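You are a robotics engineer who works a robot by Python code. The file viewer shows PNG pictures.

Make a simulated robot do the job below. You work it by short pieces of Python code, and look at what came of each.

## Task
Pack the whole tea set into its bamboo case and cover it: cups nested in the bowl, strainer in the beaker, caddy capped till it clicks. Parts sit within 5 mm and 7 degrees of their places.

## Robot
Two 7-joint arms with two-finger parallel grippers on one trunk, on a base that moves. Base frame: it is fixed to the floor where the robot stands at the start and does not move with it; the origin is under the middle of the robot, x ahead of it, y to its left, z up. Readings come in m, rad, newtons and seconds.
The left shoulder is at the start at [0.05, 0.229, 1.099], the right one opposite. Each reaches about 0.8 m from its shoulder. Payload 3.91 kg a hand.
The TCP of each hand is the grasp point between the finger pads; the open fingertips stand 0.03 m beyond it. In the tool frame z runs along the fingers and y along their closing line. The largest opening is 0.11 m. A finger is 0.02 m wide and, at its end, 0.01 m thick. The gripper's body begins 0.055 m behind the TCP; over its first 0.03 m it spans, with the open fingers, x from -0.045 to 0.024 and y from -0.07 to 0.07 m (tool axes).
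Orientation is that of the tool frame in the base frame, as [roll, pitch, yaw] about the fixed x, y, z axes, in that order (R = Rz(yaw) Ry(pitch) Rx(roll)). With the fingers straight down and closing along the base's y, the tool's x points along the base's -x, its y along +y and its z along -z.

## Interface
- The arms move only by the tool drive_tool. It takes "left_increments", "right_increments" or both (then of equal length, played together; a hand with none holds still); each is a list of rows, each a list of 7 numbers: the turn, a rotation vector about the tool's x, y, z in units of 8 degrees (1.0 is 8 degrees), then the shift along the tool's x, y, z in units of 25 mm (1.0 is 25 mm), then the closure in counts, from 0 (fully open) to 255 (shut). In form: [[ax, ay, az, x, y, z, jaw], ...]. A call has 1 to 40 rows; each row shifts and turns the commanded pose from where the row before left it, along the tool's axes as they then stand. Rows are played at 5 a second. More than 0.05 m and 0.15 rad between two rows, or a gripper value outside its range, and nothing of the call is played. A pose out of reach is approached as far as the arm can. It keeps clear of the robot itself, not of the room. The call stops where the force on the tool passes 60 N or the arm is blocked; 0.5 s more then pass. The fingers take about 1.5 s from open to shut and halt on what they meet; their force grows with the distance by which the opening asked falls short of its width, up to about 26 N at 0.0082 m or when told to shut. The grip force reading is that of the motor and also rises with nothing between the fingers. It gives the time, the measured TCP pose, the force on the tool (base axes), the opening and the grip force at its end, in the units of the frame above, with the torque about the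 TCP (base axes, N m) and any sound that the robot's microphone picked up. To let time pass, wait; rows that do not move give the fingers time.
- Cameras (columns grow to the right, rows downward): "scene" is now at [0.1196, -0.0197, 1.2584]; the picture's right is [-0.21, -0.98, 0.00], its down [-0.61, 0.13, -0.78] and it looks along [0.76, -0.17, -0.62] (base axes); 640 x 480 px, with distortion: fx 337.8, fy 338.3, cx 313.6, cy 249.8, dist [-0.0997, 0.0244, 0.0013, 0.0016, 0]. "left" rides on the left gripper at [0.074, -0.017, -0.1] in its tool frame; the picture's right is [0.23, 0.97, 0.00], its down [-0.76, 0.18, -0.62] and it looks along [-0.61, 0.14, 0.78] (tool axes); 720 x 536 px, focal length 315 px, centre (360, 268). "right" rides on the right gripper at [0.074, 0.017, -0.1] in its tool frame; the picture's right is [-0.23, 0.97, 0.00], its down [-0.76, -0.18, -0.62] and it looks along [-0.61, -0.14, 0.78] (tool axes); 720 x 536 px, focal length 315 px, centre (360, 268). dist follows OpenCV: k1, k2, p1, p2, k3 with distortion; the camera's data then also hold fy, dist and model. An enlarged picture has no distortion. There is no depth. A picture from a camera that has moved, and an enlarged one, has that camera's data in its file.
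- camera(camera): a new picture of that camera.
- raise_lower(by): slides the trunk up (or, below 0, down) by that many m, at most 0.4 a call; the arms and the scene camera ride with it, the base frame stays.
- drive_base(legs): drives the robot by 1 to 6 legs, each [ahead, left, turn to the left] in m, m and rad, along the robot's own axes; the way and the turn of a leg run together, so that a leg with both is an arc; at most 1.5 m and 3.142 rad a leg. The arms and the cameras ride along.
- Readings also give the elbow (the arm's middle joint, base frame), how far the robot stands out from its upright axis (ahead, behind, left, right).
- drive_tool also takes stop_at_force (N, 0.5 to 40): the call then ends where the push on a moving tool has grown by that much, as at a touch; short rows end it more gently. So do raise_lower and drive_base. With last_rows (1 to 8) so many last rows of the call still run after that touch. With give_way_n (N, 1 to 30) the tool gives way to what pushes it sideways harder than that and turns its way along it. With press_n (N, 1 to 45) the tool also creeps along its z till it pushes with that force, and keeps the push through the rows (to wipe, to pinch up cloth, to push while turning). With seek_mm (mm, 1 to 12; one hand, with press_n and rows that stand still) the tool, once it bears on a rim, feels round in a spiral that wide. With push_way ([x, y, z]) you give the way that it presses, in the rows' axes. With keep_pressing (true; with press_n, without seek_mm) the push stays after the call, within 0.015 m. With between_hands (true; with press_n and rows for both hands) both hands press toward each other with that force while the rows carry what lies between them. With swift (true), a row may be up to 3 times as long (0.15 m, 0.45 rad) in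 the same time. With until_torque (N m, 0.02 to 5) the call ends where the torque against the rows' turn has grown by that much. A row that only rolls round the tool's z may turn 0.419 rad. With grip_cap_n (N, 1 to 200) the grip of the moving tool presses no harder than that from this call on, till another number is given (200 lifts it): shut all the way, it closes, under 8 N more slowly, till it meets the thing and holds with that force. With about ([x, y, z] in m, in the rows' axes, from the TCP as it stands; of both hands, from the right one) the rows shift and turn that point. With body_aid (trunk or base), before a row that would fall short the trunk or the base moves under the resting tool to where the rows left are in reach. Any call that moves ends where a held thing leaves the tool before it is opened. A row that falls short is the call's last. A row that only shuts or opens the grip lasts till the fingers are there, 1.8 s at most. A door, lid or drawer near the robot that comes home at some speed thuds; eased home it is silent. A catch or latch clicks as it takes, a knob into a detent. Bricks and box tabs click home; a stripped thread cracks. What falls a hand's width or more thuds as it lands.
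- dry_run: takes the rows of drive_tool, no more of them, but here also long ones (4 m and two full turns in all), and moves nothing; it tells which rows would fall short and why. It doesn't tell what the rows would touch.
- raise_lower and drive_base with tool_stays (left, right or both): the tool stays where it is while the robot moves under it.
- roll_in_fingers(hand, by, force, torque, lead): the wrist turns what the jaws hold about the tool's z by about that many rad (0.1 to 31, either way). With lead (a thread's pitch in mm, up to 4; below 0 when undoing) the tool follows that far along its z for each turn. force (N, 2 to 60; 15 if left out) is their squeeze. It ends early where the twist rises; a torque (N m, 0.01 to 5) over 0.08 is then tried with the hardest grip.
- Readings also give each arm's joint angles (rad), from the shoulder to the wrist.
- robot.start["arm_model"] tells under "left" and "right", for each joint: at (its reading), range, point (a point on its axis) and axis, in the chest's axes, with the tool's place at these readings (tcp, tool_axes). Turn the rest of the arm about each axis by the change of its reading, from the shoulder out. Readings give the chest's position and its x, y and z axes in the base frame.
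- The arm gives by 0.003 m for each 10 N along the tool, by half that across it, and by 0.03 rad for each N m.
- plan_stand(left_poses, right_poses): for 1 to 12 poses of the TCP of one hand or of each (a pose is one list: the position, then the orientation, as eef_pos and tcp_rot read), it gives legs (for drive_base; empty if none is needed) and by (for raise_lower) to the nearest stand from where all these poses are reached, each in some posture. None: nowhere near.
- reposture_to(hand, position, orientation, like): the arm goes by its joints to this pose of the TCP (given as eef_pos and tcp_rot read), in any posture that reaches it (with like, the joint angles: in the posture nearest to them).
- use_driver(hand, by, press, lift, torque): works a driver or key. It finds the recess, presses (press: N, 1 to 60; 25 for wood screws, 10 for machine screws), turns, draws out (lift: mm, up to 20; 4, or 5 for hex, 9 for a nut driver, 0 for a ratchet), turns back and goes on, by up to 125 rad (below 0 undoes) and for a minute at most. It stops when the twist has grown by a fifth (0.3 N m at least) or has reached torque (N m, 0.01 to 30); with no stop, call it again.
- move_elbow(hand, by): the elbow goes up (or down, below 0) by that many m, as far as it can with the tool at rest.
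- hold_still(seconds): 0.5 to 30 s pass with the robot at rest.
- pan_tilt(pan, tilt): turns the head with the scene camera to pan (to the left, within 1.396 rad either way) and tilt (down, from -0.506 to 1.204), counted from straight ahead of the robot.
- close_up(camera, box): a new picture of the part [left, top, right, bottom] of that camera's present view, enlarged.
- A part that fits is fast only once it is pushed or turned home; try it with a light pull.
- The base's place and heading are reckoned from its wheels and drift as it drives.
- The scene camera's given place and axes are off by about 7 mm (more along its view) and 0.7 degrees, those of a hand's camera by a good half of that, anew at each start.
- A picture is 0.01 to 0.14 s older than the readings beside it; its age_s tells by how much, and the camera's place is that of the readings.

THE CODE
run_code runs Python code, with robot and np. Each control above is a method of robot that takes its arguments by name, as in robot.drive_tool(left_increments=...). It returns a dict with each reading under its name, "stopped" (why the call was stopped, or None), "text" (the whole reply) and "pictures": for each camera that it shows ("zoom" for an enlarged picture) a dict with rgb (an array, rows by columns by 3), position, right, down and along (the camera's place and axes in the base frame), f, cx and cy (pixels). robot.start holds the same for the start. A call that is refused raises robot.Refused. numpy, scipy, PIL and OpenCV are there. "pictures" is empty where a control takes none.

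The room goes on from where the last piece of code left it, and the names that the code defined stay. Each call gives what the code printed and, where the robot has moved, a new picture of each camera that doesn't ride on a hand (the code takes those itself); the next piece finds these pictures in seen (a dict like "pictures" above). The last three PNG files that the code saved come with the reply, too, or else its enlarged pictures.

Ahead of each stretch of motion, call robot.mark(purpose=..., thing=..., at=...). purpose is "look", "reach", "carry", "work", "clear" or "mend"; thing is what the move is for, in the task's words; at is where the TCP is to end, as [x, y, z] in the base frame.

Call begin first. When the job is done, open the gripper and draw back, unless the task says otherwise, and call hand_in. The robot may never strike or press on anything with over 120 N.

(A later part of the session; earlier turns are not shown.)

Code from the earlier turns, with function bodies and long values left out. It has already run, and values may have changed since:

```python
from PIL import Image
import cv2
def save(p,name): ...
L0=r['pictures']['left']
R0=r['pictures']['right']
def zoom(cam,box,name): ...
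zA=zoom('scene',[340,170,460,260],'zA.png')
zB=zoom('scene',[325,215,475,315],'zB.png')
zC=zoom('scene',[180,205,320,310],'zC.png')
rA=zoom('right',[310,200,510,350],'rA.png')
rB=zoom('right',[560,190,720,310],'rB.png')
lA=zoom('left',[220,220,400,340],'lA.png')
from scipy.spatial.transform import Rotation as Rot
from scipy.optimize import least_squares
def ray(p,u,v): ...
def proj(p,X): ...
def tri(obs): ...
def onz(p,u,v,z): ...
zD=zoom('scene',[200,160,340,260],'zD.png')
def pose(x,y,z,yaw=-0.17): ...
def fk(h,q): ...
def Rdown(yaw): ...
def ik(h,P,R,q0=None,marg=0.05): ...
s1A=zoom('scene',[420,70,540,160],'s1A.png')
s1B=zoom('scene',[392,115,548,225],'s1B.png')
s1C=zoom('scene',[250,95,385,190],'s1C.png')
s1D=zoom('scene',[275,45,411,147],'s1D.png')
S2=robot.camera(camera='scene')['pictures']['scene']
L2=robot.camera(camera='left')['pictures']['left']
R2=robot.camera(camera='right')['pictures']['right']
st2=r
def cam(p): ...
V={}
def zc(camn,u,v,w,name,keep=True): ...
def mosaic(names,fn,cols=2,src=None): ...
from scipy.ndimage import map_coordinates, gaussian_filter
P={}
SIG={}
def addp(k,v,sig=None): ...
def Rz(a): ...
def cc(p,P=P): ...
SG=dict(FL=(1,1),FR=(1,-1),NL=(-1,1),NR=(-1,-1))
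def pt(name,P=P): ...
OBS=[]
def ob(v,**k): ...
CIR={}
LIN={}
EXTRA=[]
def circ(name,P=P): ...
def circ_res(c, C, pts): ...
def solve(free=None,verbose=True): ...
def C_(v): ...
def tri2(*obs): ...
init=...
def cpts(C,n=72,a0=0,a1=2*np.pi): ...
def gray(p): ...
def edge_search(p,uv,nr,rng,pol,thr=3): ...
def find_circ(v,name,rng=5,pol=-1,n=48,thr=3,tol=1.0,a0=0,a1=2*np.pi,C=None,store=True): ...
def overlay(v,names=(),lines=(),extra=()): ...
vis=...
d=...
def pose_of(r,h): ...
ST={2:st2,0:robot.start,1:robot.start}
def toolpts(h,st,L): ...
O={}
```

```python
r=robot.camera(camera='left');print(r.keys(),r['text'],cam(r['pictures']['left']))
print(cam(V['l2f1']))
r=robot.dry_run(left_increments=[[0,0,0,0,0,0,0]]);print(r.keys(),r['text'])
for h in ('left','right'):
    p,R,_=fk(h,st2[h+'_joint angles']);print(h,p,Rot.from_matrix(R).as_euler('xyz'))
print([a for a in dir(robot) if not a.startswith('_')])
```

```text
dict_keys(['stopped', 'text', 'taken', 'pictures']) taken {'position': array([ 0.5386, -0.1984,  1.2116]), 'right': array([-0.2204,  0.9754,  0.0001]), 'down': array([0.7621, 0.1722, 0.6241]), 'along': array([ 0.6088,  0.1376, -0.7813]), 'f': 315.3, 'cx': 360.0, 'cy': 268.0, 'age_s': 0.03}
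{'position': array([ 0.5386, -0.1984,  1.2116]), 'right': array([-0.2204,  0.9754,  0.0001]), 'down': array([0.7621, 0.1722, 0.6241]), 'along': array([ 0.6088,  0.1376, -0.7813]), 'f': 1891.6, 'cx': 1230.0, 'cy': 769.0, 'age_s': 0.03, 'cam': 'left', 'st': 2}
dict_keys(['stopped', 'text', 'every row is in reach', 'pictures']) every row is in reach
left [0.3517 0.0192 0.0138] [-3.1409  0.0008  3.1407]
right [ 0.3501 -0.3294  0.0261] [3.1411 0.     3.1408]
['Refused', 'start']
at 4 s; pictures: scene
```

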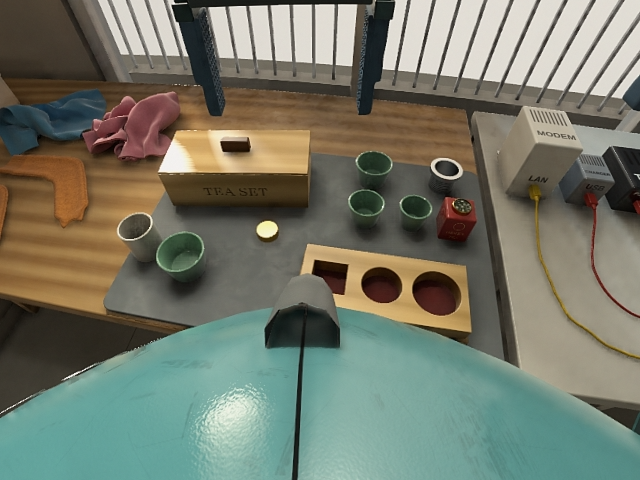

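```python
def orth(R): U,_,Vt=np.linalg.svd(R);return U@Vt
def nom(h):
    s=1 if h=='left' else -1
    r_=np.array([s*.227,.974,0]);a=np.array([-.607,s*.1414,.782]);return np.array([.0736,-s*.017,-.0997]),orth(np.stack([r_,np.cross(a,r_),a],1))
TP={}
def fuse(h,st,p=None):
    t,R=pose_of(ST[st],h)
    if p is not None:
        m,M=nom(h);R2_=orth(np.stack([p['right'],p['down'],p['along']],1))@M.T;R=orth(R+R2_);t=(t+p['position']-R@m)/2
    TP[(h,st)]=(t,R)
    k='n_%s_%s'%(h,st)
    addp(k,np.zeros(6),[.0009]*3+[.0006]*3)
fuse('left',0,L0);fuse('right',0,R0);fuse('left',2,L2);fuse('right',2,R2)
def tool(h,st,P=P):
    t,R=TP[(h,st)];e=P['n_%s_%s'%(h,st)];return t+e[3:],Rot.from_rotvec(e[:3]).as_matrix()@R
def cc(p,P=P):
    h=p['cam'];m=P['m_'+h]
    if h=='scene':
        R=orth(np.stack([p['right'],p['down'],p['along']],1));t=np.array(p['position'],float)
        t=t+R@m[3:];R=R@Rot.from_rotvec(m[:3]).as_matrix();k='n_scene_%s'%p['st']
        if k in P: t=t+P[k][3:];R=Rot.from_rotvec(P[k][:3]).as_matrix()@R
    else:
        t,R=tool(h,p['st'],P);o,M=nom(h);t=t+R@(o+M@m[3:]);R=R@M@Rot.from_rotvec(m[:3]).as_matrix()
    if p['st'] in (0,1):
        o=P['odo'];t=Rz(o[2])@t+[o[0],o[1],0];R=Rz(o[2])@R
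    q=dict(p);q.update(position=t,right=R[:,0],down=R[:,1],along=R[:,2],f=p['f']*(1+P['f_'+h][0]))
    if 'fy' in p:q['fy']=p['fy']*(1+P['f_'+h][0])
    return q
addp('fing',[0,0.0003,0],[.0004,.0005,.0005])
pt0=pt
def pt(name,P=P):
    if name[0]=='F':
        _,h,st,c=name.split('.');st=int(st);t,R=tool(h,st,P);w=ST[st][h+'_gripper_width'];e=P['fing']
        sx=1 if c[0]=='n' else -1;sy=1 if c[1]=='p' else -1
        return t+R@np.array([sx*(.01+e[0]),sy*(w/2+e[1]),.03+e[2]])
    return pt0(name,P)
ob('l2f1',F_left_2_nm=(430,144),F_left_2_fm=(436,397));ob('l2f2',F_left_2_np=(339,112),F_left_2_fp=(232,314))
ob('r2f1',F_right_2_nm=(390,118),F_right_2_fm=(493,312));ob('r2f2',F_right_2_np=(268,132),F_right_2_fp=(266,376))
ob('s2f1',F_left_2_np=(390,428),F_left_2_fp=(409,356));ob('s2f2',F_left_2_nm=(261,423))
import inspect
def solve(free=None,verbose=True,show=None):
    used={v for v,_,_ in OBS}|{k[0] for k in CIR}|{k[0] for k in LIN}
    for v in used:
        k='n_%s_%s'%(V[v]['cam'],V[v]['st'])
        if k not in P: addp(k,np.zeros(6),[.0012]*3+[.001]*3)
    keys=[k for k in P if free is None or free(k)];sz=[len(P[k]) for k in keys];ix=np.cumsum([0]+sz)
    def un(x):
        Q=dict(P);Q.update({k:x[ix[i]:ix[i+1]] for i,k in enumerate(keys)});return Q
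    def f(x,det=False):
        Q=un(x);C={v:cc(V[v],Q) for v in used};out={}
        for v,n_,uv in OBS: out[(v,n_)]=(proj(C[v],pt(n_,Q))[0]-uv)/(3 if n_[0]=='F' else 1.2)
        for (v,n_),pts in CIR.items(): out[(v,n_)]=circ_res(C[v],circ(n_,Q),pts)/0.9
        for (v,a,b),pts in LIN.items():
            A,B=proj(C[v],np.array([pt(a,Q),pt(b,Q)]));t=(B-A)/np.linalg.norm(B-A)
            out[(v,a,b)]=((pts-A)@np.array([-t[1],t[0]]))/1.5
        for k,(m,s) in SIG.items(): out[k]=(Q[k]-m)/s
        for i,e in enumerate(EXTRA): out['x%d'%i]=np.atleast_1d(e(Q))
        return out if det else np.concatenate(list(out.values()))
    s=least_squares(f,np.concatenate([P[k] for k in keys]),loss='soft_l1',f_scale=2,x_scale=0.001,max_nfev=15,ftol=1e-5)
    P.update(un(s.x));cov=np.linalg.pinv(s.jac.T@s.jac);sd=np.sqrt(np.diag(cov))
    if verbose:
        for i,k in enumerate(keys):
            if (show is None and not k.startswith('n_')) or verbose>1 or (show and k in show): print(k,P[k],'+-',sd[ix[i]:ix[i+1]])
    return f(s.x,True)
import time;t0=time.time()
d=solve(verbose=2);print(time.time()-t0)
print({k:(v*3).round(1) for k,v in d.items() if k[1][0]=='F'})
```

```text
m_scene [-0.0038 -0.0071 -0.0003  0.0027  0.0018 -0.0103] +- [0.0011 0.0013 0.0012 0.0009 0.0009 0.0014]
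m_left [-0.0002  0.0009 -0.0022  0.0026  0.0036  0.0048] +- [0.0013 0.0013 0.0011 0.0002 0.0004 0.0008]
m_right [ 0.0018  0.0076 -0.0008  0.0005 -0.0025  0.0017] +- [0.0013 0.0014 0.0011 0.0003 0.0004 0.0008]
f_scene [0.0012] +- [0.0019]
f_left [0.0009] +- [0.0015]
f_right [0.0001] +- [0.0019]
odo [-0.0008  0.0009 -0.0047] +- [0.0009 0.0009 0.0009]
case [ 0.5982 -0.3034 -0.1755  0.8034  0.1089  0.2487] +- [0.0007 0.0006 0.0017 0.0012 0.0004 0.0006]
sq [0.0003 0.0819 0.053 ] +- [0.0002 0.0003 0.0002]
cover [ 0.8451 -0.0637 -0.0355  0.853   0.1189  0.2586] +- [0.0011 0.0009 0.0019 0.0012 0.0005 0.0007]
zm [0.7698] +- [0.0013]
n_scene_1 [ 0.0003  0.      0.0001 -0.0002 -0.      0.0001] +- [0.0008 0.0008 0.0008 0.0007 0.0007 0.0006]
n_scene_2 [ 0.0002 -0.0001 -0.0005 -0.0002  0.0001 -0.0005] +- [0.0008 0.0008 0.0009 0.0007 0.0008 0.0007]
n_right_2 [-0.0002 -0.0002  0.0002  0.0001  0.0006  0.0002] +- [0.0008 0.0008 0.0008 0.0005 0.0006 0.0004]
n_right_0 [ 0.0005  0.0001 -0.0003 -0.0003 -0.0004  0.    ] +- [0.0008 0.0008 0.0008 0.0005 0.0006 0.0005]
n_left_2 [-0.0006  0.0001 -0.     -0.     -0.0006 -0.0003] +- [0.0008 0.0008 0.0008 0.0005 0.0006 0.0004]
n_scene_0 [-0.0005  0.0002  0.0003  0.0001 -0.0002  0.0005] +- [0.0008 0.0008 0.0008 0.0007 0.0007 0.0007]
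bowl [0.653  0.0083 0.8151 0.0379] +- [0.0009 0.001  0.0012 0.0001]
beaker [0.6904 0.0868 0.8319 0.029 ] +- [0.001  0.0011 0.0012 0.0001]
cap [ 0.7205 -0.1198  0.783   0.018 ] +- [0.0009 0.0008 0.0012 0.0001]
cupL [ 0.8529 -0.3154  0.8151  0.0345] +- [0.0011 0.0006 0.0012 0.0001]
cupM [ 0.7514 -0.2907  0.8152  0.0309] +- [0.0009 0.0006 0.0012 0.0001]
cupS [ 0.742  -0.3743  0.8153  0.0275] +- [0.0008 0.0006 0.0012 0.0001]
strainer [ 0.8367 -0.4499  0.8171  0.03  ] +- [0.0011 0.0007 0.0012 0.0001]
neck [ 0.7272 -0.4446  0.8351  0.0152] +- [0.0008 0.0006 0.0011 0.0001]
pB [ 0.585  -0.3802  0.8033  0.0362] +- [0.0007 0.0005 0.0011 0.0001]
pK [ 0.5992 -0.3006  0.8032  0.0304] +- [0.0007 0.0005 0.0011 0.0001]
n_left_0 [ 0.0004 -0.0001  0.0003  0.0004  0.0005  0.0001] +- [0.0008 0.0008 0.0008 0.0005 0.0006 0.0005]
fing [-0.0001  0.0007 -0.    ] +- [0.0001 0.0002 0.0005]
8.304410934448242
{('l2f1', 'F.left.2.nm'): array([-0.6, -1.3]), ('l2f1', 'F.left.2.fm'): array([ 0.6, -0.2]), ('l2f2', 'F.left.2.np'): array([-0.6, -0.5]), ('l2f2', 'F.left.2.fp'): array([-1.2,  1. ]), ('r2f1', 'F.right.2.nm'): array([-1.5,  0.7]), ('r2f1', 'F.right.2.fm'): array([2.7, 0.7]), ('r2f2', 'F.right.2.np'): array([-0.3,  1.5]), ('r2f2', 'F.right.2.fp'): array([-0.6, -3.5]), ('s2f1', 'F.left.2.np'): array([-2.7, -0.3]), ('s2f1', 'F.left.2.fp'): array([-1.2, -1.8]), ('s2f2', 'F.left.2.nm'): array([-1.2,  0. ])}
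at 4 s; pictures: none, as the robot has not moved
```

```python
zm=P['zm'][0]
for k,vs,dr in [('bowl',['s2bowl','l2bowl'],.003),('beaker',['s2bowl','l2bowl'],.003),('cupL',['s2cups','l2cups'],.003),('cupM',['s2cups','r2cups'],.003),('cupS',['s2cups'],.003),('strainer',['s2caddy','r2caddy'],.0075)]:
    print(k,'inner',[find_circ(v,k,4,-1,C=P[k]-[0,0,0,dr],store=False)[:2] for v in vs])
def rad(v,k,uvs,z): return np.array([np.hypot(*(onz(C_(v),*uv,z)[:2]-P[k][:2])) for uv in uvs])
def zat(v,k,uv,r,far=True):
    o,d=ray(C_(v),*uv);e=o[:2]-P[k][:2];a=d[:2]@d[:2];b=e@d[:2];c=e@e-r*r;t=(-b+(1 if far else -1)*np.sqrt(b*b-a*c))/a;return round(o[2]+t*d[2],4)
print('bowl foot r',rad('s2bowl','bowl',[(445,409),(500,393),(400,398)],zm))
print('beaker foot r',rad('s2bowl','beaker',[(243,311),(205,300)],zm))
print('cupL foot',rad('s2cups','cupL',[(245,245),(290,228)],zm),'M',rad('s2cups','cupM',[(203,460)],zm),'S',rad('s2cups','cupS',[(463,469)],zm))
print('strainer foot',rad('s2caddy','strainer',[(295,232)],zm),'flange bottom z',zat('s2caddy','strainer',(315,166),.030,False),zat('zA','strainer',(375,172),.030,False))
print('pocket floor',zat('s2case','pB',(470,199),.0362),zat('s2case','pK',(295,184),.0304),zat('l2case','pK',(385,205),.0304),zat('r2case','pB',(244,70),.0362))
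print('cap bottom',zat('s2cap','cap',(327,313),.0187,False),rad('s2cap','cap',[(327,313)],zm))
# inner floor circles
for v,k,pts in [('l2bowl','bowl',[(215,245),(160,230),(300,205),(330,140)]),('s2bowl','bowl',[(465,259),(420,268),(390,295),(377,330)]),('l2cups','cupM',[(415,147),(440,185),(490,203)])]:
    s=least_squares(lambda x:circ_res(C_(v),[*P[k][:2],*x],np.array(pts,float)),[.775,.025]);print(v,k,'floor z,r',s.x,s.fun)
print('plinth',tri2(('zB',586,333),('rA',65,86)),tri2(('r2case',37,249),('zB',509,168))) 
print('plinth NL',tri2(('l2case',686,113),('s1B',28,324),('zB',50,349)))
print('caddy top flat corners',[onz(C_('r2caddy'),*uv,0.826) for uv in [(302,110),(441,102),(427,230),(294,238)]])
print('handle',tri2(('s2cover',270,158),('l2cover',450,385)),tri2(('s2cover',376,160),('l2cover',328,362)),tri2(('s2cover',275,142),('l2cover',436,410)),tri2(('s2cover',372,143),('l2cover',323,389)))
print('handle base',[onz(C_('s2cover'),*uv,P['cover'][3]) for uv in [(277,196),(379,198)]])
```

```text
bowl inner [(array([0.6532, 0.0085, 0.0361]), 18), (array([0.6529, 0.0081, 0.0357]), 12)]
beaker inner [(array([0.6906, 0.0871, 0.0271]), 20), (array([0.6904, 0.087 , 0.0269]), 15)]
cupL inner [(array([ 0.8532, -0.3154,  0.0326]), 10), (array([ 0.8531, -0.3155,  0.0326]), 17)]
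cupM inner [(array([ 0.7517, -0.2908,  0.0291]), 14), (array([ 0.7516, -0.2905,  0.029 ]), 14)]
cupS inner [(array([ 0.7418, -0.3748,  0.025 ]), 9)]
Traceback (most recent call last):
  File "code17", line 4, in <module>
    print(k,'inner',[find_circ(v,k,4,-1,C=P[k]-[0,0,0,dr],store=False)[:2] for v in vs])
                     ~~~~~~~~~~~~~~~~~~~~~~~~~~~~~~~~~~~~~~~~~~~~~~~~~^^^^
TypeError: 'NoneType' object is not subscriptable
at 4 s; pictures: none, as the robot has not moved
```

```python
def rad(v,k,uvs,z): return np.array([np.hypot(*(onz(C_(v),*uv,z)[:2]-P[k][:2])) for uv in uvs])
def zat(v,k,uv,r,far=True):
    o,d=ray(C_(v),*uv);e=o[:2]-P[k][:2];a=d[:2]@d[:2];b=e@d[:2];c=e@e-r*r;t=(-b+(1 if far else -1)*np.sqrt(b*b-a*c))/a;return round(o[2]+t*d[2],4)
print('strainer inner',rad('r2caddy','strainer',[(308,438),(430,422)],P['strainer'][2]))
print('bowl foot r',rad('s2bowl','bowl',[(445,409),(500,393),(400,398)],zm))
print('beaker foot r',rad('s2bowl','beaker',[(243,311),(205,300)],zm))
print('cupL foot',rad('s2cups','cupL',[(245,245),(290,228)],zm),'M',rad('s2cups','cupM',[(203,460)],zm),'S',rad('s2cups','cupS',[(463,469)],zm))
print('strainer foot',rad('s2caddy','strainer',[(295,232)],zm),'flange bottom z',zat('s2caddy','strainer',(315,166),.030,False),zat('zA','strainer',(375,172),.030,False))
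print('pocket floor',zat('s2case','pB',(470,199),.0362),zat('s2case','pK',(295,184),.0304),zat('l2case','pK',(385,205),.0304),zat('r2case','pB',(244,70),.0362))
print('cap bottom',zat('s2cap','cap',(327,313),.0187,False),rad('s2cap','cap',[(327,313)],zm))
for v,k,pts in [('l2bowl','bowl',[(215,245),(160,230),(300,205),(330,140)]),('s2bowl','bowl',[(465,259),(420,268),(390,295),(377,330)]),('l2cups','cupM',[(415,147),(440,185),(490,203)])]:
    s=least_squares(lambda x:circ_res(C_(v),[*P[k][:2],*x],np.array(pts,float)),[.775,.025]);print(v,k,'floor z,r',s.x,s.fun)
print('plinth',tri2(('zB',586,333),('rA',65,86))) 
print('plinth NL',tri2(('l2case',686,113),('s1B',28,324),('zB',50,349)))
print('caddy flat', tri2(('r2caddy',441,102),('s2caddy',333,331),('l2caddy',305,226)))
print('caddy top flat corners',[onz(C_('r2caddy'),*uv,0.826) for uv in [(302,110),(441,102),(427,230),(294,238)]])
print('handle',tri2(('s2cover',270,158),('l2cover',450,385)),tri2(('s2cover',376,160),('l2cover',328,362)),tri2(('s2cover',275,142),('l2cover',436,410)),tri2(('s2cover',372,143),('l2cover',323,389)))
print('handle base',[onz(C_('s2cover'),*uv,P['cover'][3]) for uv in [(277,196),(379,198)]])
```

```text
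strainer inner [0.0221 0.0228]
bowl foot r [0.0298 0.03   0.0296]
beaker foot r [0.0279 0.0271]
cupL foot [0.026  0.0234] M [0.0226] S [0.0176]
strainer foot [0.0232] flange bottom z 0.8106 0.8073
pocket floor 0.779 0.7786 0.7792 0.7786
cap bottom 0.7684 [0.0197]
l2bowl bowl floor z,r [0.776  0.0273] [-0.7866  0.572   1.2747 -0.9575]
s2bowl bowl floor z,r [0.7808 0.0241] [-1.7317  1.2167  0.0847  0.377 ]
l2cups cupM floor z,r [0.7561 0.0258] [ 1.0184  1.4107 -2.4288]
plinth (array([ 0.5167, -0.42  ,  0.7781]), [0.00019821543279876334, 0.00019821543279853482])
plinth NL (array([ 0.5632, -0.1651,  0.7764]), [0.0007962716160840184, 0.0005628949826034671, 0.0003716195699002682])
caddy flat (array([ 0.7103, -0.4204,  0.8285]), [0.001190351285344644, 0.0014154444143293728, 0.00024316610771554916])
caddy top flat corners [array([ 0.7029, -0.462 ,  0.826 ]), array([ 0.7103, -0.4205,  0.826 ]), array([ 0.7524, -0.4266,  0.826 ]), array([ 0.7451, -0.4689,  0.826 ])]
handle (array([ 0.8354, -0.0412,  0.8803]), [0.00020003836343751593, 0.00020003836343746847]) (array([ 0.8332, -0.0914,  0.8809]), [0.0011515623119147623, 0.0011515623119147335]) (array([ 0.8533, -0.0399,  0.8761]), [0.0003037018289360254, 0.00030370182893603106]) (array([ 0.8504, -0.0877,  0.8776]), [0.0005077430230548952, 0.0005077430230547837])
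handle base [array([ 0.8413, -0.0371,  0.853 ]), array([ 0.8392, -0.0889,  0.853 ])]
at 4 s; pictures: none, as the robot has not moved
```

```python
from scipy.spatial.transform import Slerp
CUR={h:tool(h,2) for h in ('left','right')};JAW={'left':0,'right':0}
def cnt(w): return float(np.clip(255*(1-w/0.11),0,255))
def smooth(pts,rad=0.04):
    pts=[np.array(p,float) for p in pts];out=[pts[0]]
    rads=rad if isinstance(rad,(list,tuple)) else [rad]*len(pts)
    for i in range(1,len(pts)-1):
        a,b,c=pts[i-1:i+2];la,lc=np.linalg.norm(a-b),np.linalg.norm(c-b);rr=rads[i-1]
        ra,rc=rr if isinstance(rr,tuple) else (rr,rr)
        A=b+(a-b)/la*min(ra,la*(1 if i==1 else .5));Cc=b+(c-b)/lc*min(rc,lc*(1 if i==len(pts)-2 else .5))
        out+=[(1-t)**2*A+2*t*(1-t)*b+t*t*Cc for t in np.linspace(0,1,15)]
    out=np.array(out+[pts[-1]]);s=np.r_[0,np.cumsum(np.linalg.norm(np.diff(out,axis=0),axis=1))]
    return out,s
def traj(h,wps,R1=None,jaw=None,v=0.2,acc=0.35,rad=0.04,rot=(0.05,0.85),jw=(0.05,0.7),start=None,nmin=2):
    p0,R0=CUR[h] if start is None else start;R1=R0 if R1 is None else R1;j0=JAW[h];j1=j0 if jaw is None else jaw
    path,s=smooth([p0]+list(wps),rad);L=max(s[-1],1e-6);ang=Rot.from_matrix(R0.T@R1).magnitude()
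    vp=min(v,np.sqrt(L*acc));ta=vp/acc;T=L/vp+ta;N=max(nmin,int(np.ceil(T*5)))
    sl=Slerp([0,1],Rot.from_matrix([R0,R1]))
    def ss(u,ab): x=np.clip((u-ab[0])/(ab[1]-ab[0]),0,1);return x*x*(3-2*x)*.5+.5*x
    while True:
        t=np.arange(1,N+1)/N*T
        d=np.where(t<ta,.5*acc*t*t,np.where(t>T-ta,L-.5*acc*(T-t)**2,vp*(t-ta/2)));u=d/L
        if np.max(np.diff(np.r_[0,ss(u,rot)]))*ang<0.14: break
        N+=1
    return [(np.array([np.interp(x*L,s,path[:,k]) for k in range(3)]),sl(float(ss(x,rot))).as_matrix(),j0+(j1-j0)*float(ss(x,jw))) for x in u]
def rows_of(h,tr,start=None):
    p,R=CUR[h] if start is None else start;rows=[]
    for q,Q,j in tr:
        rows.append([*(Rot.from_matrix(R.T@Q).as_rotvec()/np.radians(8)),*(R.T@(q-p)/.025),j]);p,R=q,Q
    return [[float(x) for x in r_] for r_ in rows]
STN=[2];LOG=[]
def brief(r,h):
    print('t',r['time_s'],h,'pos',r[h+'_eef_pos'],'rot',r[h+'_tcp_rot'],'F',r[h+'_contact_force'],'T',r[h+'_ft_torque'],'w',r[h+'_gripper_width'],'g',r[h+'_grasp_force'],'elbow',r[h+'_elbow'],'trunk',r['trunk travel left (down, up)'],'stopped:',r['stopped'])
    known=set(robot.start.keys())
    for k in r:
        if k not in known: print('   ',k,':',r[k])
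def fkw(r,h):
    p,R,_=fk(h,r[h+'_joint angles']);B=Rz(BASE[2]);z=1.0992-(0.319+r['trunk travel left (down, up)'][0])
    return B@p+[BASE[0],BASE[1],z],B@R
BASE=[0.2598,-0.1976,-0.0085]
def station(r,hands,pic=True):
    STN[0]+=1;st=STN[0];ST[st]=r
    for h in hands:
        p=robot.camera(camera=h)['pictures'][h];p['cam']=h;p['st']=st;V['%s%d'%(h[0],st)]=p;fuse(h,st,p)
        if pic: save(p,h+'.png')
    return st
def run(trs,pic=True,**kw):
    N=max(len(t) for t in trs.values());a={}
    for h,t in trs.items(): a[h+'_increments']=rows_of(h,t+[t[-1]]*(N-len(t)))
    r=robot.drive_tool(**a,**kw);LOG.append(r);st=station(r,list(trs),pic)
    for h,t in trs.items():
        brief(r,h);m,M=TP[(h,st)];q,Q,j=t[-1];f_,F_=fkw(r,h)
        print('   st',st,'rows',N,'meas-cmd mm',((m-q)*1e3).round(1),'mrad',(Rot.from_matrix(M@Q.T).as_rotvec()*1e3).round(1),'| fk-cmd',((f_-q)*1e3).round(1),(Rot.from_matrix(F_@Q.T).as_rotvec()*1e3).round(1))
        JAW[h]=j;CUR[h]=(q,Q) if (r['stopped'] is None and not any(k in kw for k in ('press_n','give_way_n'))) else (m,M)
    return r
def dry(h,poses):
    rows=rows_of(h,[(np.array(p,float),Rdown(y),JAW[h]) for p,y in poses]);print(robot.dry_run(**{h+'_increments':rows})['text'])
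b=P['bowl'];pB=P['pB']
dry('left',[([b[0],b[1],.9],.25),([b[0],b[1],.831],.25),([b[0],b[1],.89],.25),([pB[0],pB[1],.89],-.176),([pB[0],pB[1],.84],-.176),([pB[0],pB[1],.9],-.176),([.69,.087,.9],0),([.69,.087,.84],0)])
dry('right',[([.853,-.315,.9],-.176),([.853,-.315,.84],-.176),([.853,-.315,.91],-.176),([pB[0],pB[1],.91],-.176),([pB[0],pB[1],.855],-.176)])
```

```text
every row is in reach
right hand would fall short: row 1, 2, 3, 4 (row 1: joint 1, 2 at its end (1 is at the shoulder); short by 0.126 m and 0.052 rad; another posture of the arm reaches the last pose; with body_aid the robot looks for a place from which the rows are in reach)
at 4 s; pictures: scene
```

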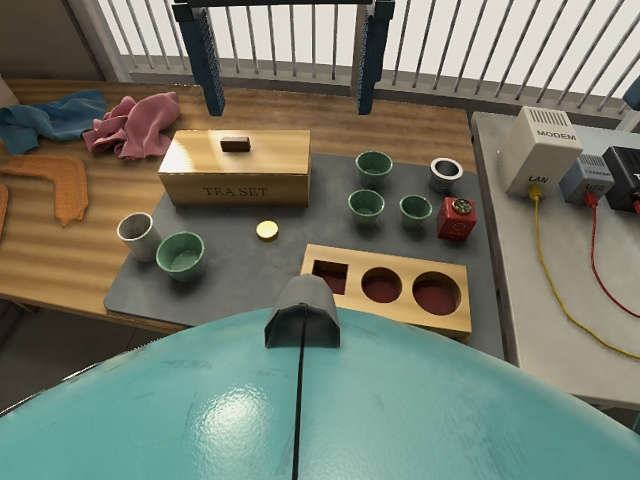

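```python
b=P['bowl'].copy();zg=b[2]-0.014+0.03
robot.mark(purpose='reach',thing='bowl',at=[float(b[0]),float(b[1]),float(zg)])
tr=traj('left',[[b[0],b[1],0.96],[b[0],b[1],zg+0.04]],Rdown(0.25),jaw=cnt(0.094),rad=[(0.15,0.08)])
r=run({'left':tr})
print(r['left_joint angles'],r['chest position'],r['chest axes'],r['robot x, y, heading'])
```

```text
t 6.2 left pos [0.6551, 0.0091, 0.8708] rot [3.138, -0.002, -2.895] F [0.1, 0.3, -0.1] T [-0.02, -0.01, -0.03] w 0.0939 g 0.0 elbow [0.5114, 0.2714, 1.0916] trunk [-0.319, 0.184] stopped: None
    left joints allow a turn about the tool's z of : [1.222, -4.712]
   st 3 rows 11 meas-cmd mm [ 2.4  0.1 -0.2] mrad [ 2.6  2.5 -3.1] | fk-cmd [ 1.7  1.5 -1. ] [ 3.4  3.4 -2.5]
[1.527, 0.953, -1.653, 2.068, -1.648, 1.484, -1.766] [0.2614, -0.1989, 1.1004] [[1.0, -0.0074, 0.0], [0.0074, 1.0, 0.0], [0.0, 0.0, 1.0]] [0.2579, -0.198, -0.013]
at 6 s; pictures: scene, left.png
```

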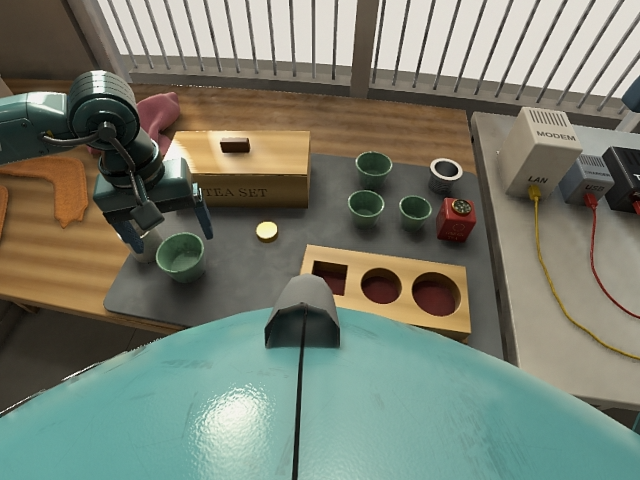

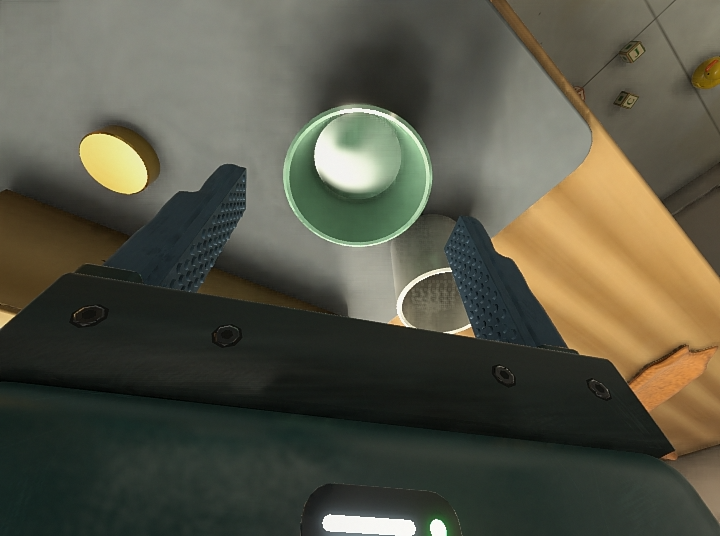

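```python
def zat3(camn,X,w,name,st=None):
    st=STN[0] if st is None else st
    if camn=='scene':
        base=dict(S2,cam='scene',st=2);st=2
    else: base=V['%s%d'%(camn[0],st)]
    u,v=proj(cc(base),np.array(X[:3]))[0];p=zc(camn,u,v,w,name);p['st']=st
    if camn=='scene':
        for k in ('position','right','down','along'): p['raw_'+k]=p[k];p[k]=S2[k]
    return p
zat3('left',P['bowl'],230,'l3bowl');zat3('left',P['cap'],150,'l3cap');zat3('left',P['beaker'],180,'l3beaker')
for v,k in [('l3bowl','bowl'),('l3cap','cap'),('l3beaker','beaker')]:
    o=find_circ(v,k,8,-1,n=32,tol=1.5);print(k,o and o[:2],P[k])
d=solve(show=['m_left','n_left_3','bowl','cap','beaker','zm','pB'])
print({k:(len(v),round(float(np.sqrt(np.mean(v**2))*.9),1)) for k,v in d.items() if k in CIR and k[0][1]=='3'})
print(tool('left',3)[0])
zat3('scene',P['bowl'],125,'s3bowl')
O={'a':overlay('l3bowl',['bowl']),'b':overlay('l3cap',['cap']),'c':overlay('l3beaker',['beaker']),'d':overlay('s3bowl',['bowl'],lines=[('F.left.3.nm','F.left.3.fm'),('F.left.3.np','F.left.3.fp')])}
mosaic(list(O),'m1.png',src=O)
```

```text
bowl (array([0.6532, 0.0094, 0.0381]), 30) [0.653  0.0083 0.8151 0.0379]
cap (array([ 0.7212, -0.1193,  0.0181]), 32) [ 0.7205 -0.1198  0.783   0.018 ]
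beaker (array([0.6908, 0.0883, 0.0291]), 14) [0.6904 0.0868 0.8319 0.029 ]
m_left [-0.0006  0.0012 -0.002   0.0026  0.0035  0.0048] +- [0.0011 0.0012 0.001  0.0002 0.0004 0.0007]
zm [0.77] +- [0.001]
bowl [0.653  0.0088 0.8152 0.038 ] +- [0.0006 0.0005 0.0009 0.0001]
beaker [0.6904 0.0874 0.832  0.029 ] +- [0.0006 0.0006 0.0009 0.0001]
cap [ 0.7206 -0.1194  0.7832  0.018 ] +- [0.0006 0.0005 0.0009 0.    ]
pB [ 0.585  -0.3799  0.8034  0.0362] +- [0.0006 0.0005 0.0009 0.0001]
n_left_3 [ 0.0004  0.0001 -0.0003 -0.     -0.0005 -0.0005] +- [0.0007 0.0008 0.0007 0.0005 0.0005 0.0005]
{('l3bowl', 'bowl'): (30, 0.2), ('l3cap', 'cap'): (32, 0.3), ('l3beaker', 'beaker'): (14, 0.3)}
[0.6553 0.0079 0.8703]
at 6 s; pictures: m1.png
```

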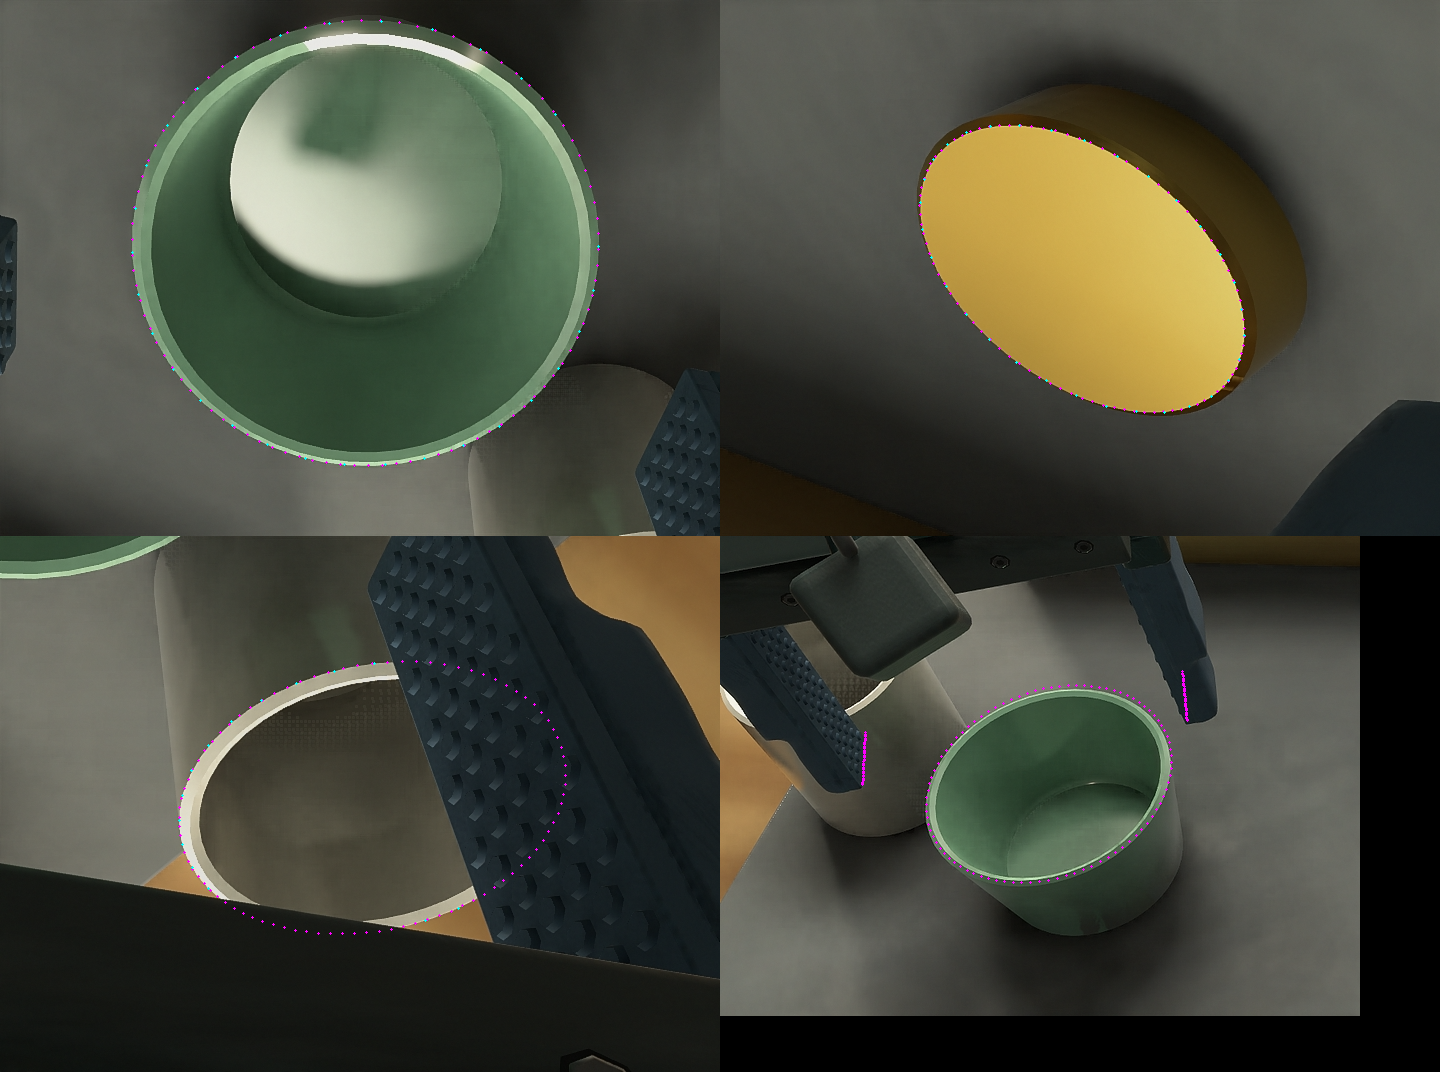

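```python
fl=[('l3bowl',[(231,180),(502,175),(370,318),(290,292),(258,98)]),('l2bowl',[(215,245),(160,230),(300,205),(330,140)])]
s=least_squares(lambda x:np.concatenate([circ_res(C_(v),[*P['bowl'][:2],*x],np.array(p,float)) for v,p in fl]),[.775,.025]);print('floor',s.x,s.fun)
print('inner rim r',rad('l3bowl','bowl',[(151,250),(580,245)],0.8145))
print('cap outer r',rad('l3cap','cap',[(198,190),(538,335)],0.782))
b=P['bowl'].copy();zg=b[2]-0.014+0.03
CUR['left']=tool('left',3)
tr=traj('left',[[b[0],b[1],zg]],Rdown(0.25),v=0.1,acc=0.25)
tr+=[(tr[-1][0],tr[-1][1],255.)]
r=run({'left':tr},grip_cap_n=15)
```

```text
floor [0.7774 0.0264] [-1.7702  0.1903 -0.0702 -2.5034 -0.2062  0.4298  3.4092  1.821   0.4519]
inner rim r [0.035  0.0351]
cap outer r [0.0189 0.0191]
t 9.4 left pos [0.6514, 0.0074, 0.8334] rot [3.142, 0.001, -2.886] F [0.2, -1.0, 0.9] T [-0.1, 0.04, -0.02] w 0.0744 g 14.6 elbow [0.5114, 0.2676, 1.0716] trunk [-0.319, 0.184] stopped: None
    left joints allow a turn about the tool's z of : [1.222, -4.712]
   st 4 rows 5 meas-cmd mm [-1.8 -1.7  1.6] mrad [-0.9  0.2  6.1] | fk-cmd [-2.5 -0.3  1.6] [-1.8 -1.1  5.7]
at 9 s; pictures: scene, left.png
```

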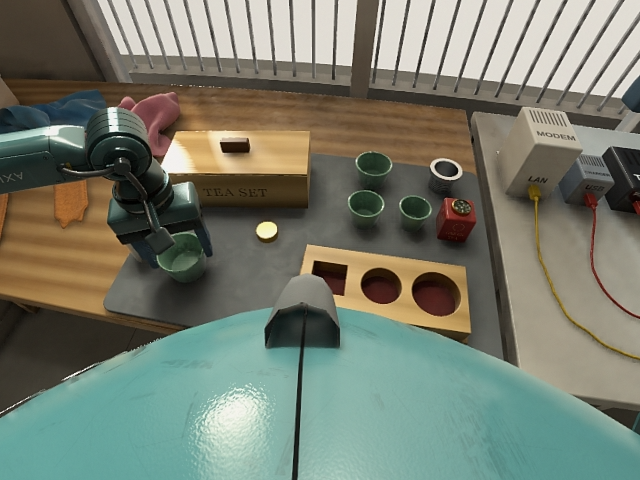

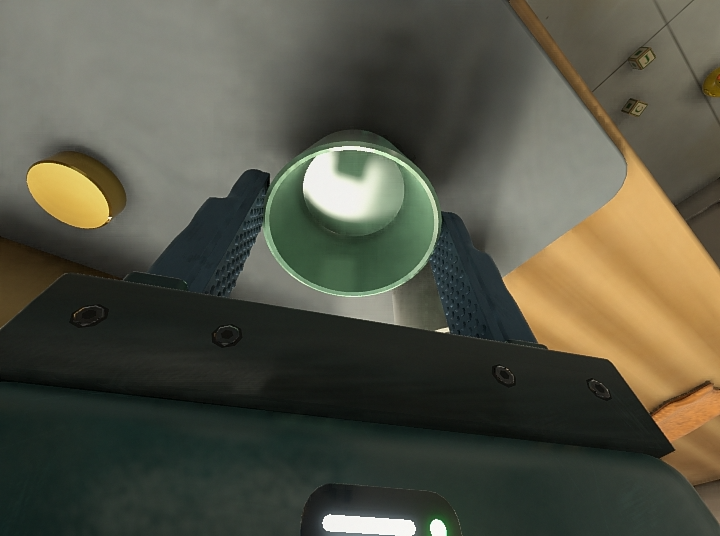

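```python
def fit3d(v,pts,C,tilt=True,fixz=False):
    # circle of known radius, free centre and tilt (world frame)
    c=C_(v);C=np.array(C,float)
    def f(x):
        Rt=Rot.from_rotvec([x[3],x[4],0]).as_matrix().T
        q=dict(c);q.update(position=Rt@(c['position']-x[:3]),right=Rt@c['right'],down=Rt@c['down'],along=Rt@c['along'])
        return np.r_[circ_res(q,[0,0,0,C[3]],pts),x[3:]/(0.2 if tilt else 1e-5),(x[2]-C[2])/(1e-6 if fixz else .05)]
    s=least_squares(f,np.r_[C[:3],0,0],x_scale=[.001]*3+[.02]*2,loss='soft_l1',f_scale=.5);return s.x,float(np.sqrt(np.mean(s.fun[:-3]**2)))
def held(h,C,w=260,rng=12,name=None,pol=-1):
    name=name or '%s%dheld'%(h[0],STN[0]);zat3(h,C,w,name);C=np.array(C,float)
    o=find_circ(name,'_',rng,pol,n=72,tol=2.0,C=C,store=False);x,e=fit3d(name,o[2],C,tilt=False)
    o=find_circ(name,'_',4,pol,n=72,tol=2.0,C=[*x[:3],C[3]],store=False);x0,e0=fit3d(name,o[2],C,tilt=False);x,e=fit3d(name,o[2],C)
    t,R=tool(h,STN[0]);print('held: n',o[1],'level fit',x0[:3],round(e0,2),'| free',x[:3],'tilt deg',np.degrees(x[3:]).round(1),round(e,2),'| in tool mm',(R.T@(x[:3]-t)*1e3).round(1))
    im=overlay(name,extra=[[*x0[:3],C[3]]])
    for u in o[2]: cv2.circle(im,tuple(np.round(u).astype(int).tolist()),1,(0,255,255),-1)
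    Image.fromarray(im).save('held.png')
    return R.T@(x[:3]-t),x
def locate(h,names,w=200,rng=8):
    st=STN[0];ks=[]
    for k in names:
        v='%s%d%s'%(h[0],st,k);c=C_('%s%d'%(h[0],st));uv=proj(c,cpts(P[k]));ww=max(120,min(700,1.25*max(np.ptp(uv[:,0]),np.ptp(uv[:,1])*720/536)))
        zat3(h,P[k],ww,v);o=find_circ(v,k,rng,1 if k[0]=='p' else -1,n=48,tol=1.2,store=False)
        if o and o[1]>=10: ks.append((v,k,o[2]))
    key='n_%s_%s'%(h,st)
    def f(x):
        Q=dict(P);Q[key]=x;return np.concatenate([circ_res(cc(V[v],Q),P[k],p)/1.5 for v,k,p in ks]+[x/SIG[key][1]])
    s=least_squares(f,P[key],x_scale=.001,loss='soft_l1');P[key]=s.x
    print('located',[(k,len(p),round(float(np.sqrt(np.mean(circ_res(C_(v),P[k],p)**2))),2)) for v,k,p in ks],'corr',(s.x*1e3).round(1),'tcp',tool(h,st)[0],'-cmd mm',((tool(h,st)[0]-CUR[h][0])*1e3).round(1))
    return ks
locate('left',['cap'])
off,x=held('left',P['bowl'])
CUR['left']=tool('left',4)
```

```text
located [('cap', 32, 0.42)] corr [ 0.2 -0.  -0.1 -0.5  0.4 -0.3] tcp [0.6507 0.0076 0.8325] -cmd mm [-2.3 -1.2  1.3]
held: n 62 level fit [0.6533 0.0082 0.8154] 0.39 | free [0.6533 0.0081 0.8155] tilt deg [0.3 0.1] 0.31 | in tool mm [-2.7 -0.1 17.1]
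at 9 s; pictures: held.png
```

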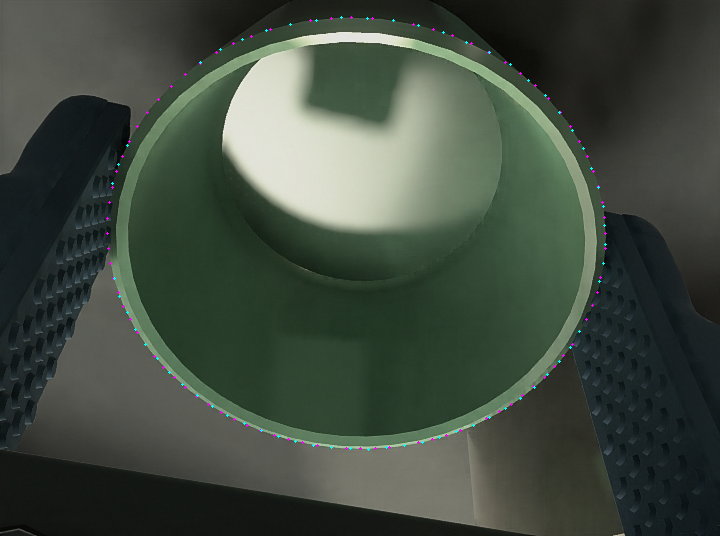

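```python
R1=Rdown(-0.176);pB=P['pB'];zfloor=0.779
goal=np.array([pB[0],pB[1],zfloor+0.0452])-R1@off;print(goal)
robot.mark(purpose='carry',thing='bowl',at=goal.tolist())
p0=CUR['left'][0]
tr=traj('left',[[p0[0],p0[1],0.905],[goal[0],goal[1],0.905],goal+[0,0,0.031]],R1,rad=[(0.055,0.08),(0.06,0.025)],v=0.18,acc=0.3,rot=(0.15,0.85))
tr+=[tr[-1]]
print(robot.dry_run(left_increments=rows_of('left',tr))['text'])
r=run({'left':tr})
```

```text
[ 0.5824 -0.3793  0.8413]
every row is in reach
t 13.0 left pos [0.5811, -0.3761, 0.8723] rot [-3.14, 0.0, 2.963] F [-0.2, -0.2, -0.3] T [0.01, 0.0, 0.0] w 0.0744 g 15.3 elbow [0.6071, -0.077, 1.0843] trunk [-0.319, 0.184] stopped: None
    left joints allow a turn about the tool's z of : [1.396, -4.538]
   st 5 rows 17 meas-cmd mm [-0.9  2.9  0.2] mrad [-1.1 -0.3 -1.8] | fk-cmd [-2.1  4.1  3.2] [-2.1 -0.5 -3.1]
at 13 s; pictures: scene, left.png
```

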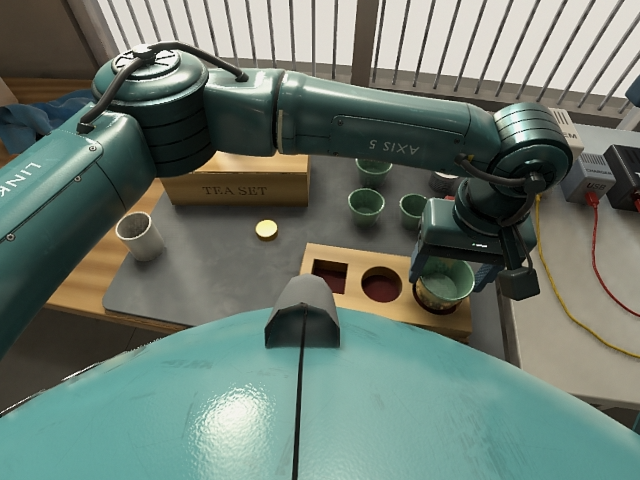

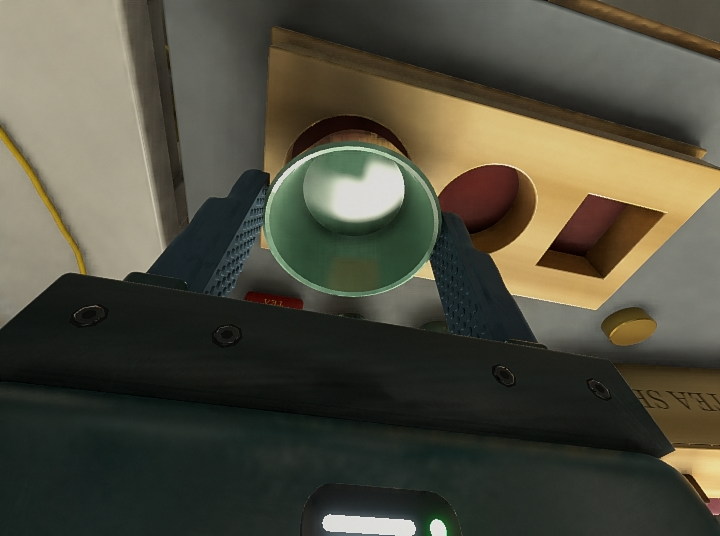

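```python
ks=locate('left',['pB','pK','cap'])
for v,k,p in ks: CIR[(v,k)]=p
t,R=tool('left',5)
off,x=held('left',[*(t+R@off),P['bowl'][3]])
d=solve(show=['m_left','n_left_5','zm','pB','pK','case'])
print({k:(len(v),round(float(np.sqrt(np.mean(v**2))*.9),1)) for k,v in d.items() if k in CIR and k[0][1]=='5'})
t,R=tool('left',5);print('bowl-pocket mm',(t+R@off-P['pB'][:3])*1e3)
O={v:overlay(v,[k]) for v,k,p in ks};mosaic(list(O),'m1.png',src=O)
```

```text
located [('pB', 21, 4.48), ('pK', 17, 1.01), ('cap', 15, 1.04)] corr [ 0.5 -1.   1.7 -1.  -0.5  0.2] tcp [ 0.5805 -0.3768  0.8728] -cmd mm [-1.9  2.5  0.5]
held: n 39 level fit [ 0.583  -0.3774  0.8558] 0.48 | free [ 0.5831 -0.3774  0.8557] tilt deg [ 0.2 -0.2] 0.43 | in tool mm [-2.6 -0.1 17.1]
m_left [-0.0022  0.0013 -0.0025  0.0026  0.0033  0.0046] +- [0.0011 0.0011 0.001  0.0002 0.0004 0.0007]
case [ 0.5987 -0.3028 -0.1756  0.8033  0.109   0.2488] +- [0.0005 0.0004 0.0016 0.0008 0.0004 0.0004]
zm [0.7699] +- [0.001]
pB [ 0.5856 -0.3798  0.8028  0.0361] +- [0.0005 0.0004 0.0008 0.0001]
pK [ 0.5996 -0.2999  0.8032  0.0304] +- [0.0005 0.0003 0.0008 0.    ]
n_left_5 [-0.001  -0.0009  0.0016 -0.0006 -0.0001  0.0004] +- [0.0009 0.0009 0.0007 0.0004 0.0004 0.0004]
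{('l5pB', 'pB'): (21, 3.2), ('l5pK', 'pK'): (17, 0.6), ('l5cap', 'cap'): (15, 0.9)}
bowl-pocket mm [-2.1294  2.74   52.9947]
at 13 s; pictures: held.png, m1.png
```

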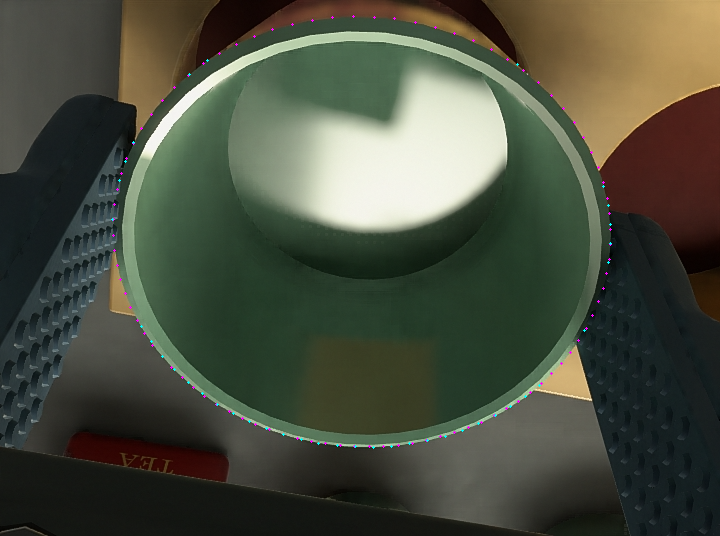

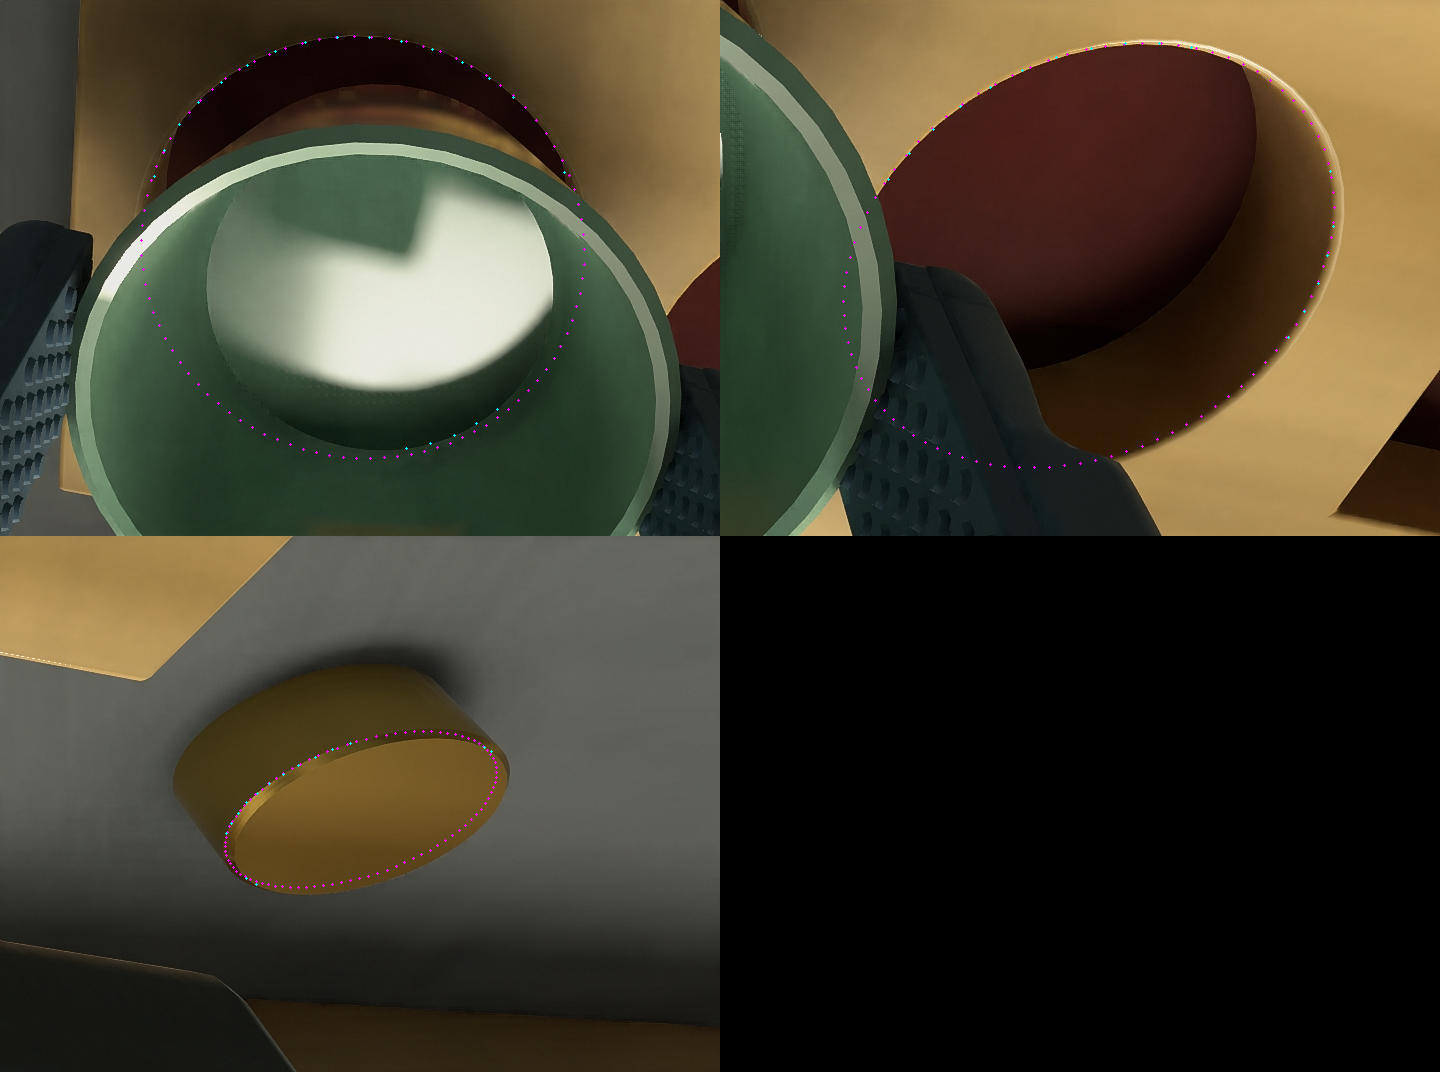

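```python
CIR.pop(('l5cap','cap'));p=CIR[('l5pB','pB')];CIR[('l5pB','pB')]=p[p[:,1]<200]
d=solve(show=['m_left','n_left_5','zm','pB','pK','case'])
t,R=tool('left',5);e=t+R@off-P['pB'][:3];print('bowl-pocket mm',e*1e3)
dz=(t+R@off)[2]-0.0452-zfloor;print(dz)
c=CUR['left'][0];q=c-[e[0],e[1],0]
tr=traj('left',[q-[0,0,0.012],q-[0,0,dz+0.002]],v=0.03,acc=0.2,rad=0.008)
r=run({'left':tr},stop_at_force=4)
```

```text
m_left [-0.0005  0.0014 -0.0021  0.0025  0.0035  0.0048] +- [0.0011 0.0011 0.001  0.0002 0.0004 0.0007]
case [ 0.5985 -0.3029 -0.175   0.8036  0.1089  0.2487] +- [0.0005 0.0004 0.0016 0.0008 0.0004 0.0004]
zm [0.7702] +- [0.001]
pB [ 0.5853 -0.3798  0.8034  0.0361] +- [0.0005 0.0004 0.0008 0.0001]
pK [ 0.5995 -0.3001  0.8034  0.0304] +- [0.0005 0.0004 0.0008 0.0001]
n_left_5 [-0.      0.0002 -0.0003 -0.0006 -0.0002  0.    ] +- [0.0009 0.0009 0.0008 0.0004 0.0004 0.0004]
bowl-pocket mm [-1.9103  2.6556 52.0242]
0.031222741481257588
t 15.3 left pos [0.5833, -0.38, 0.8405] rot [-3.138, 0.0, 2.965] F [0.1, -0.5, -0.3] T [-0.01, 0.0, 0.01] w 0.0744 g 14.7 elbow [0.6022, -0.0808, 1.0675] trunk [-0.316, 0.187] stopped: stopped in row 7 (left hand): the force on the tool changed by as much as was asked; the commanded pose now lies on the row's line, as far along as the tool got
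    left joints allow a turn about the tool's z of : [1.396, -4.712]
    stopped in row 7 (left hand) : the force on the tool changed by as much as was asked; the commanded pose now lies on the row's line, as far along as the tool got
   st 6 rows 7 meas-cmd mm [-1.1  0.9  1.3] mrad [-3.   0.9 -1.6] | fk-cmd [-1.8  2.8  2.4] [-3.8 -1.2 -2.3]
at 15 s; pictures: scene, left.png
```

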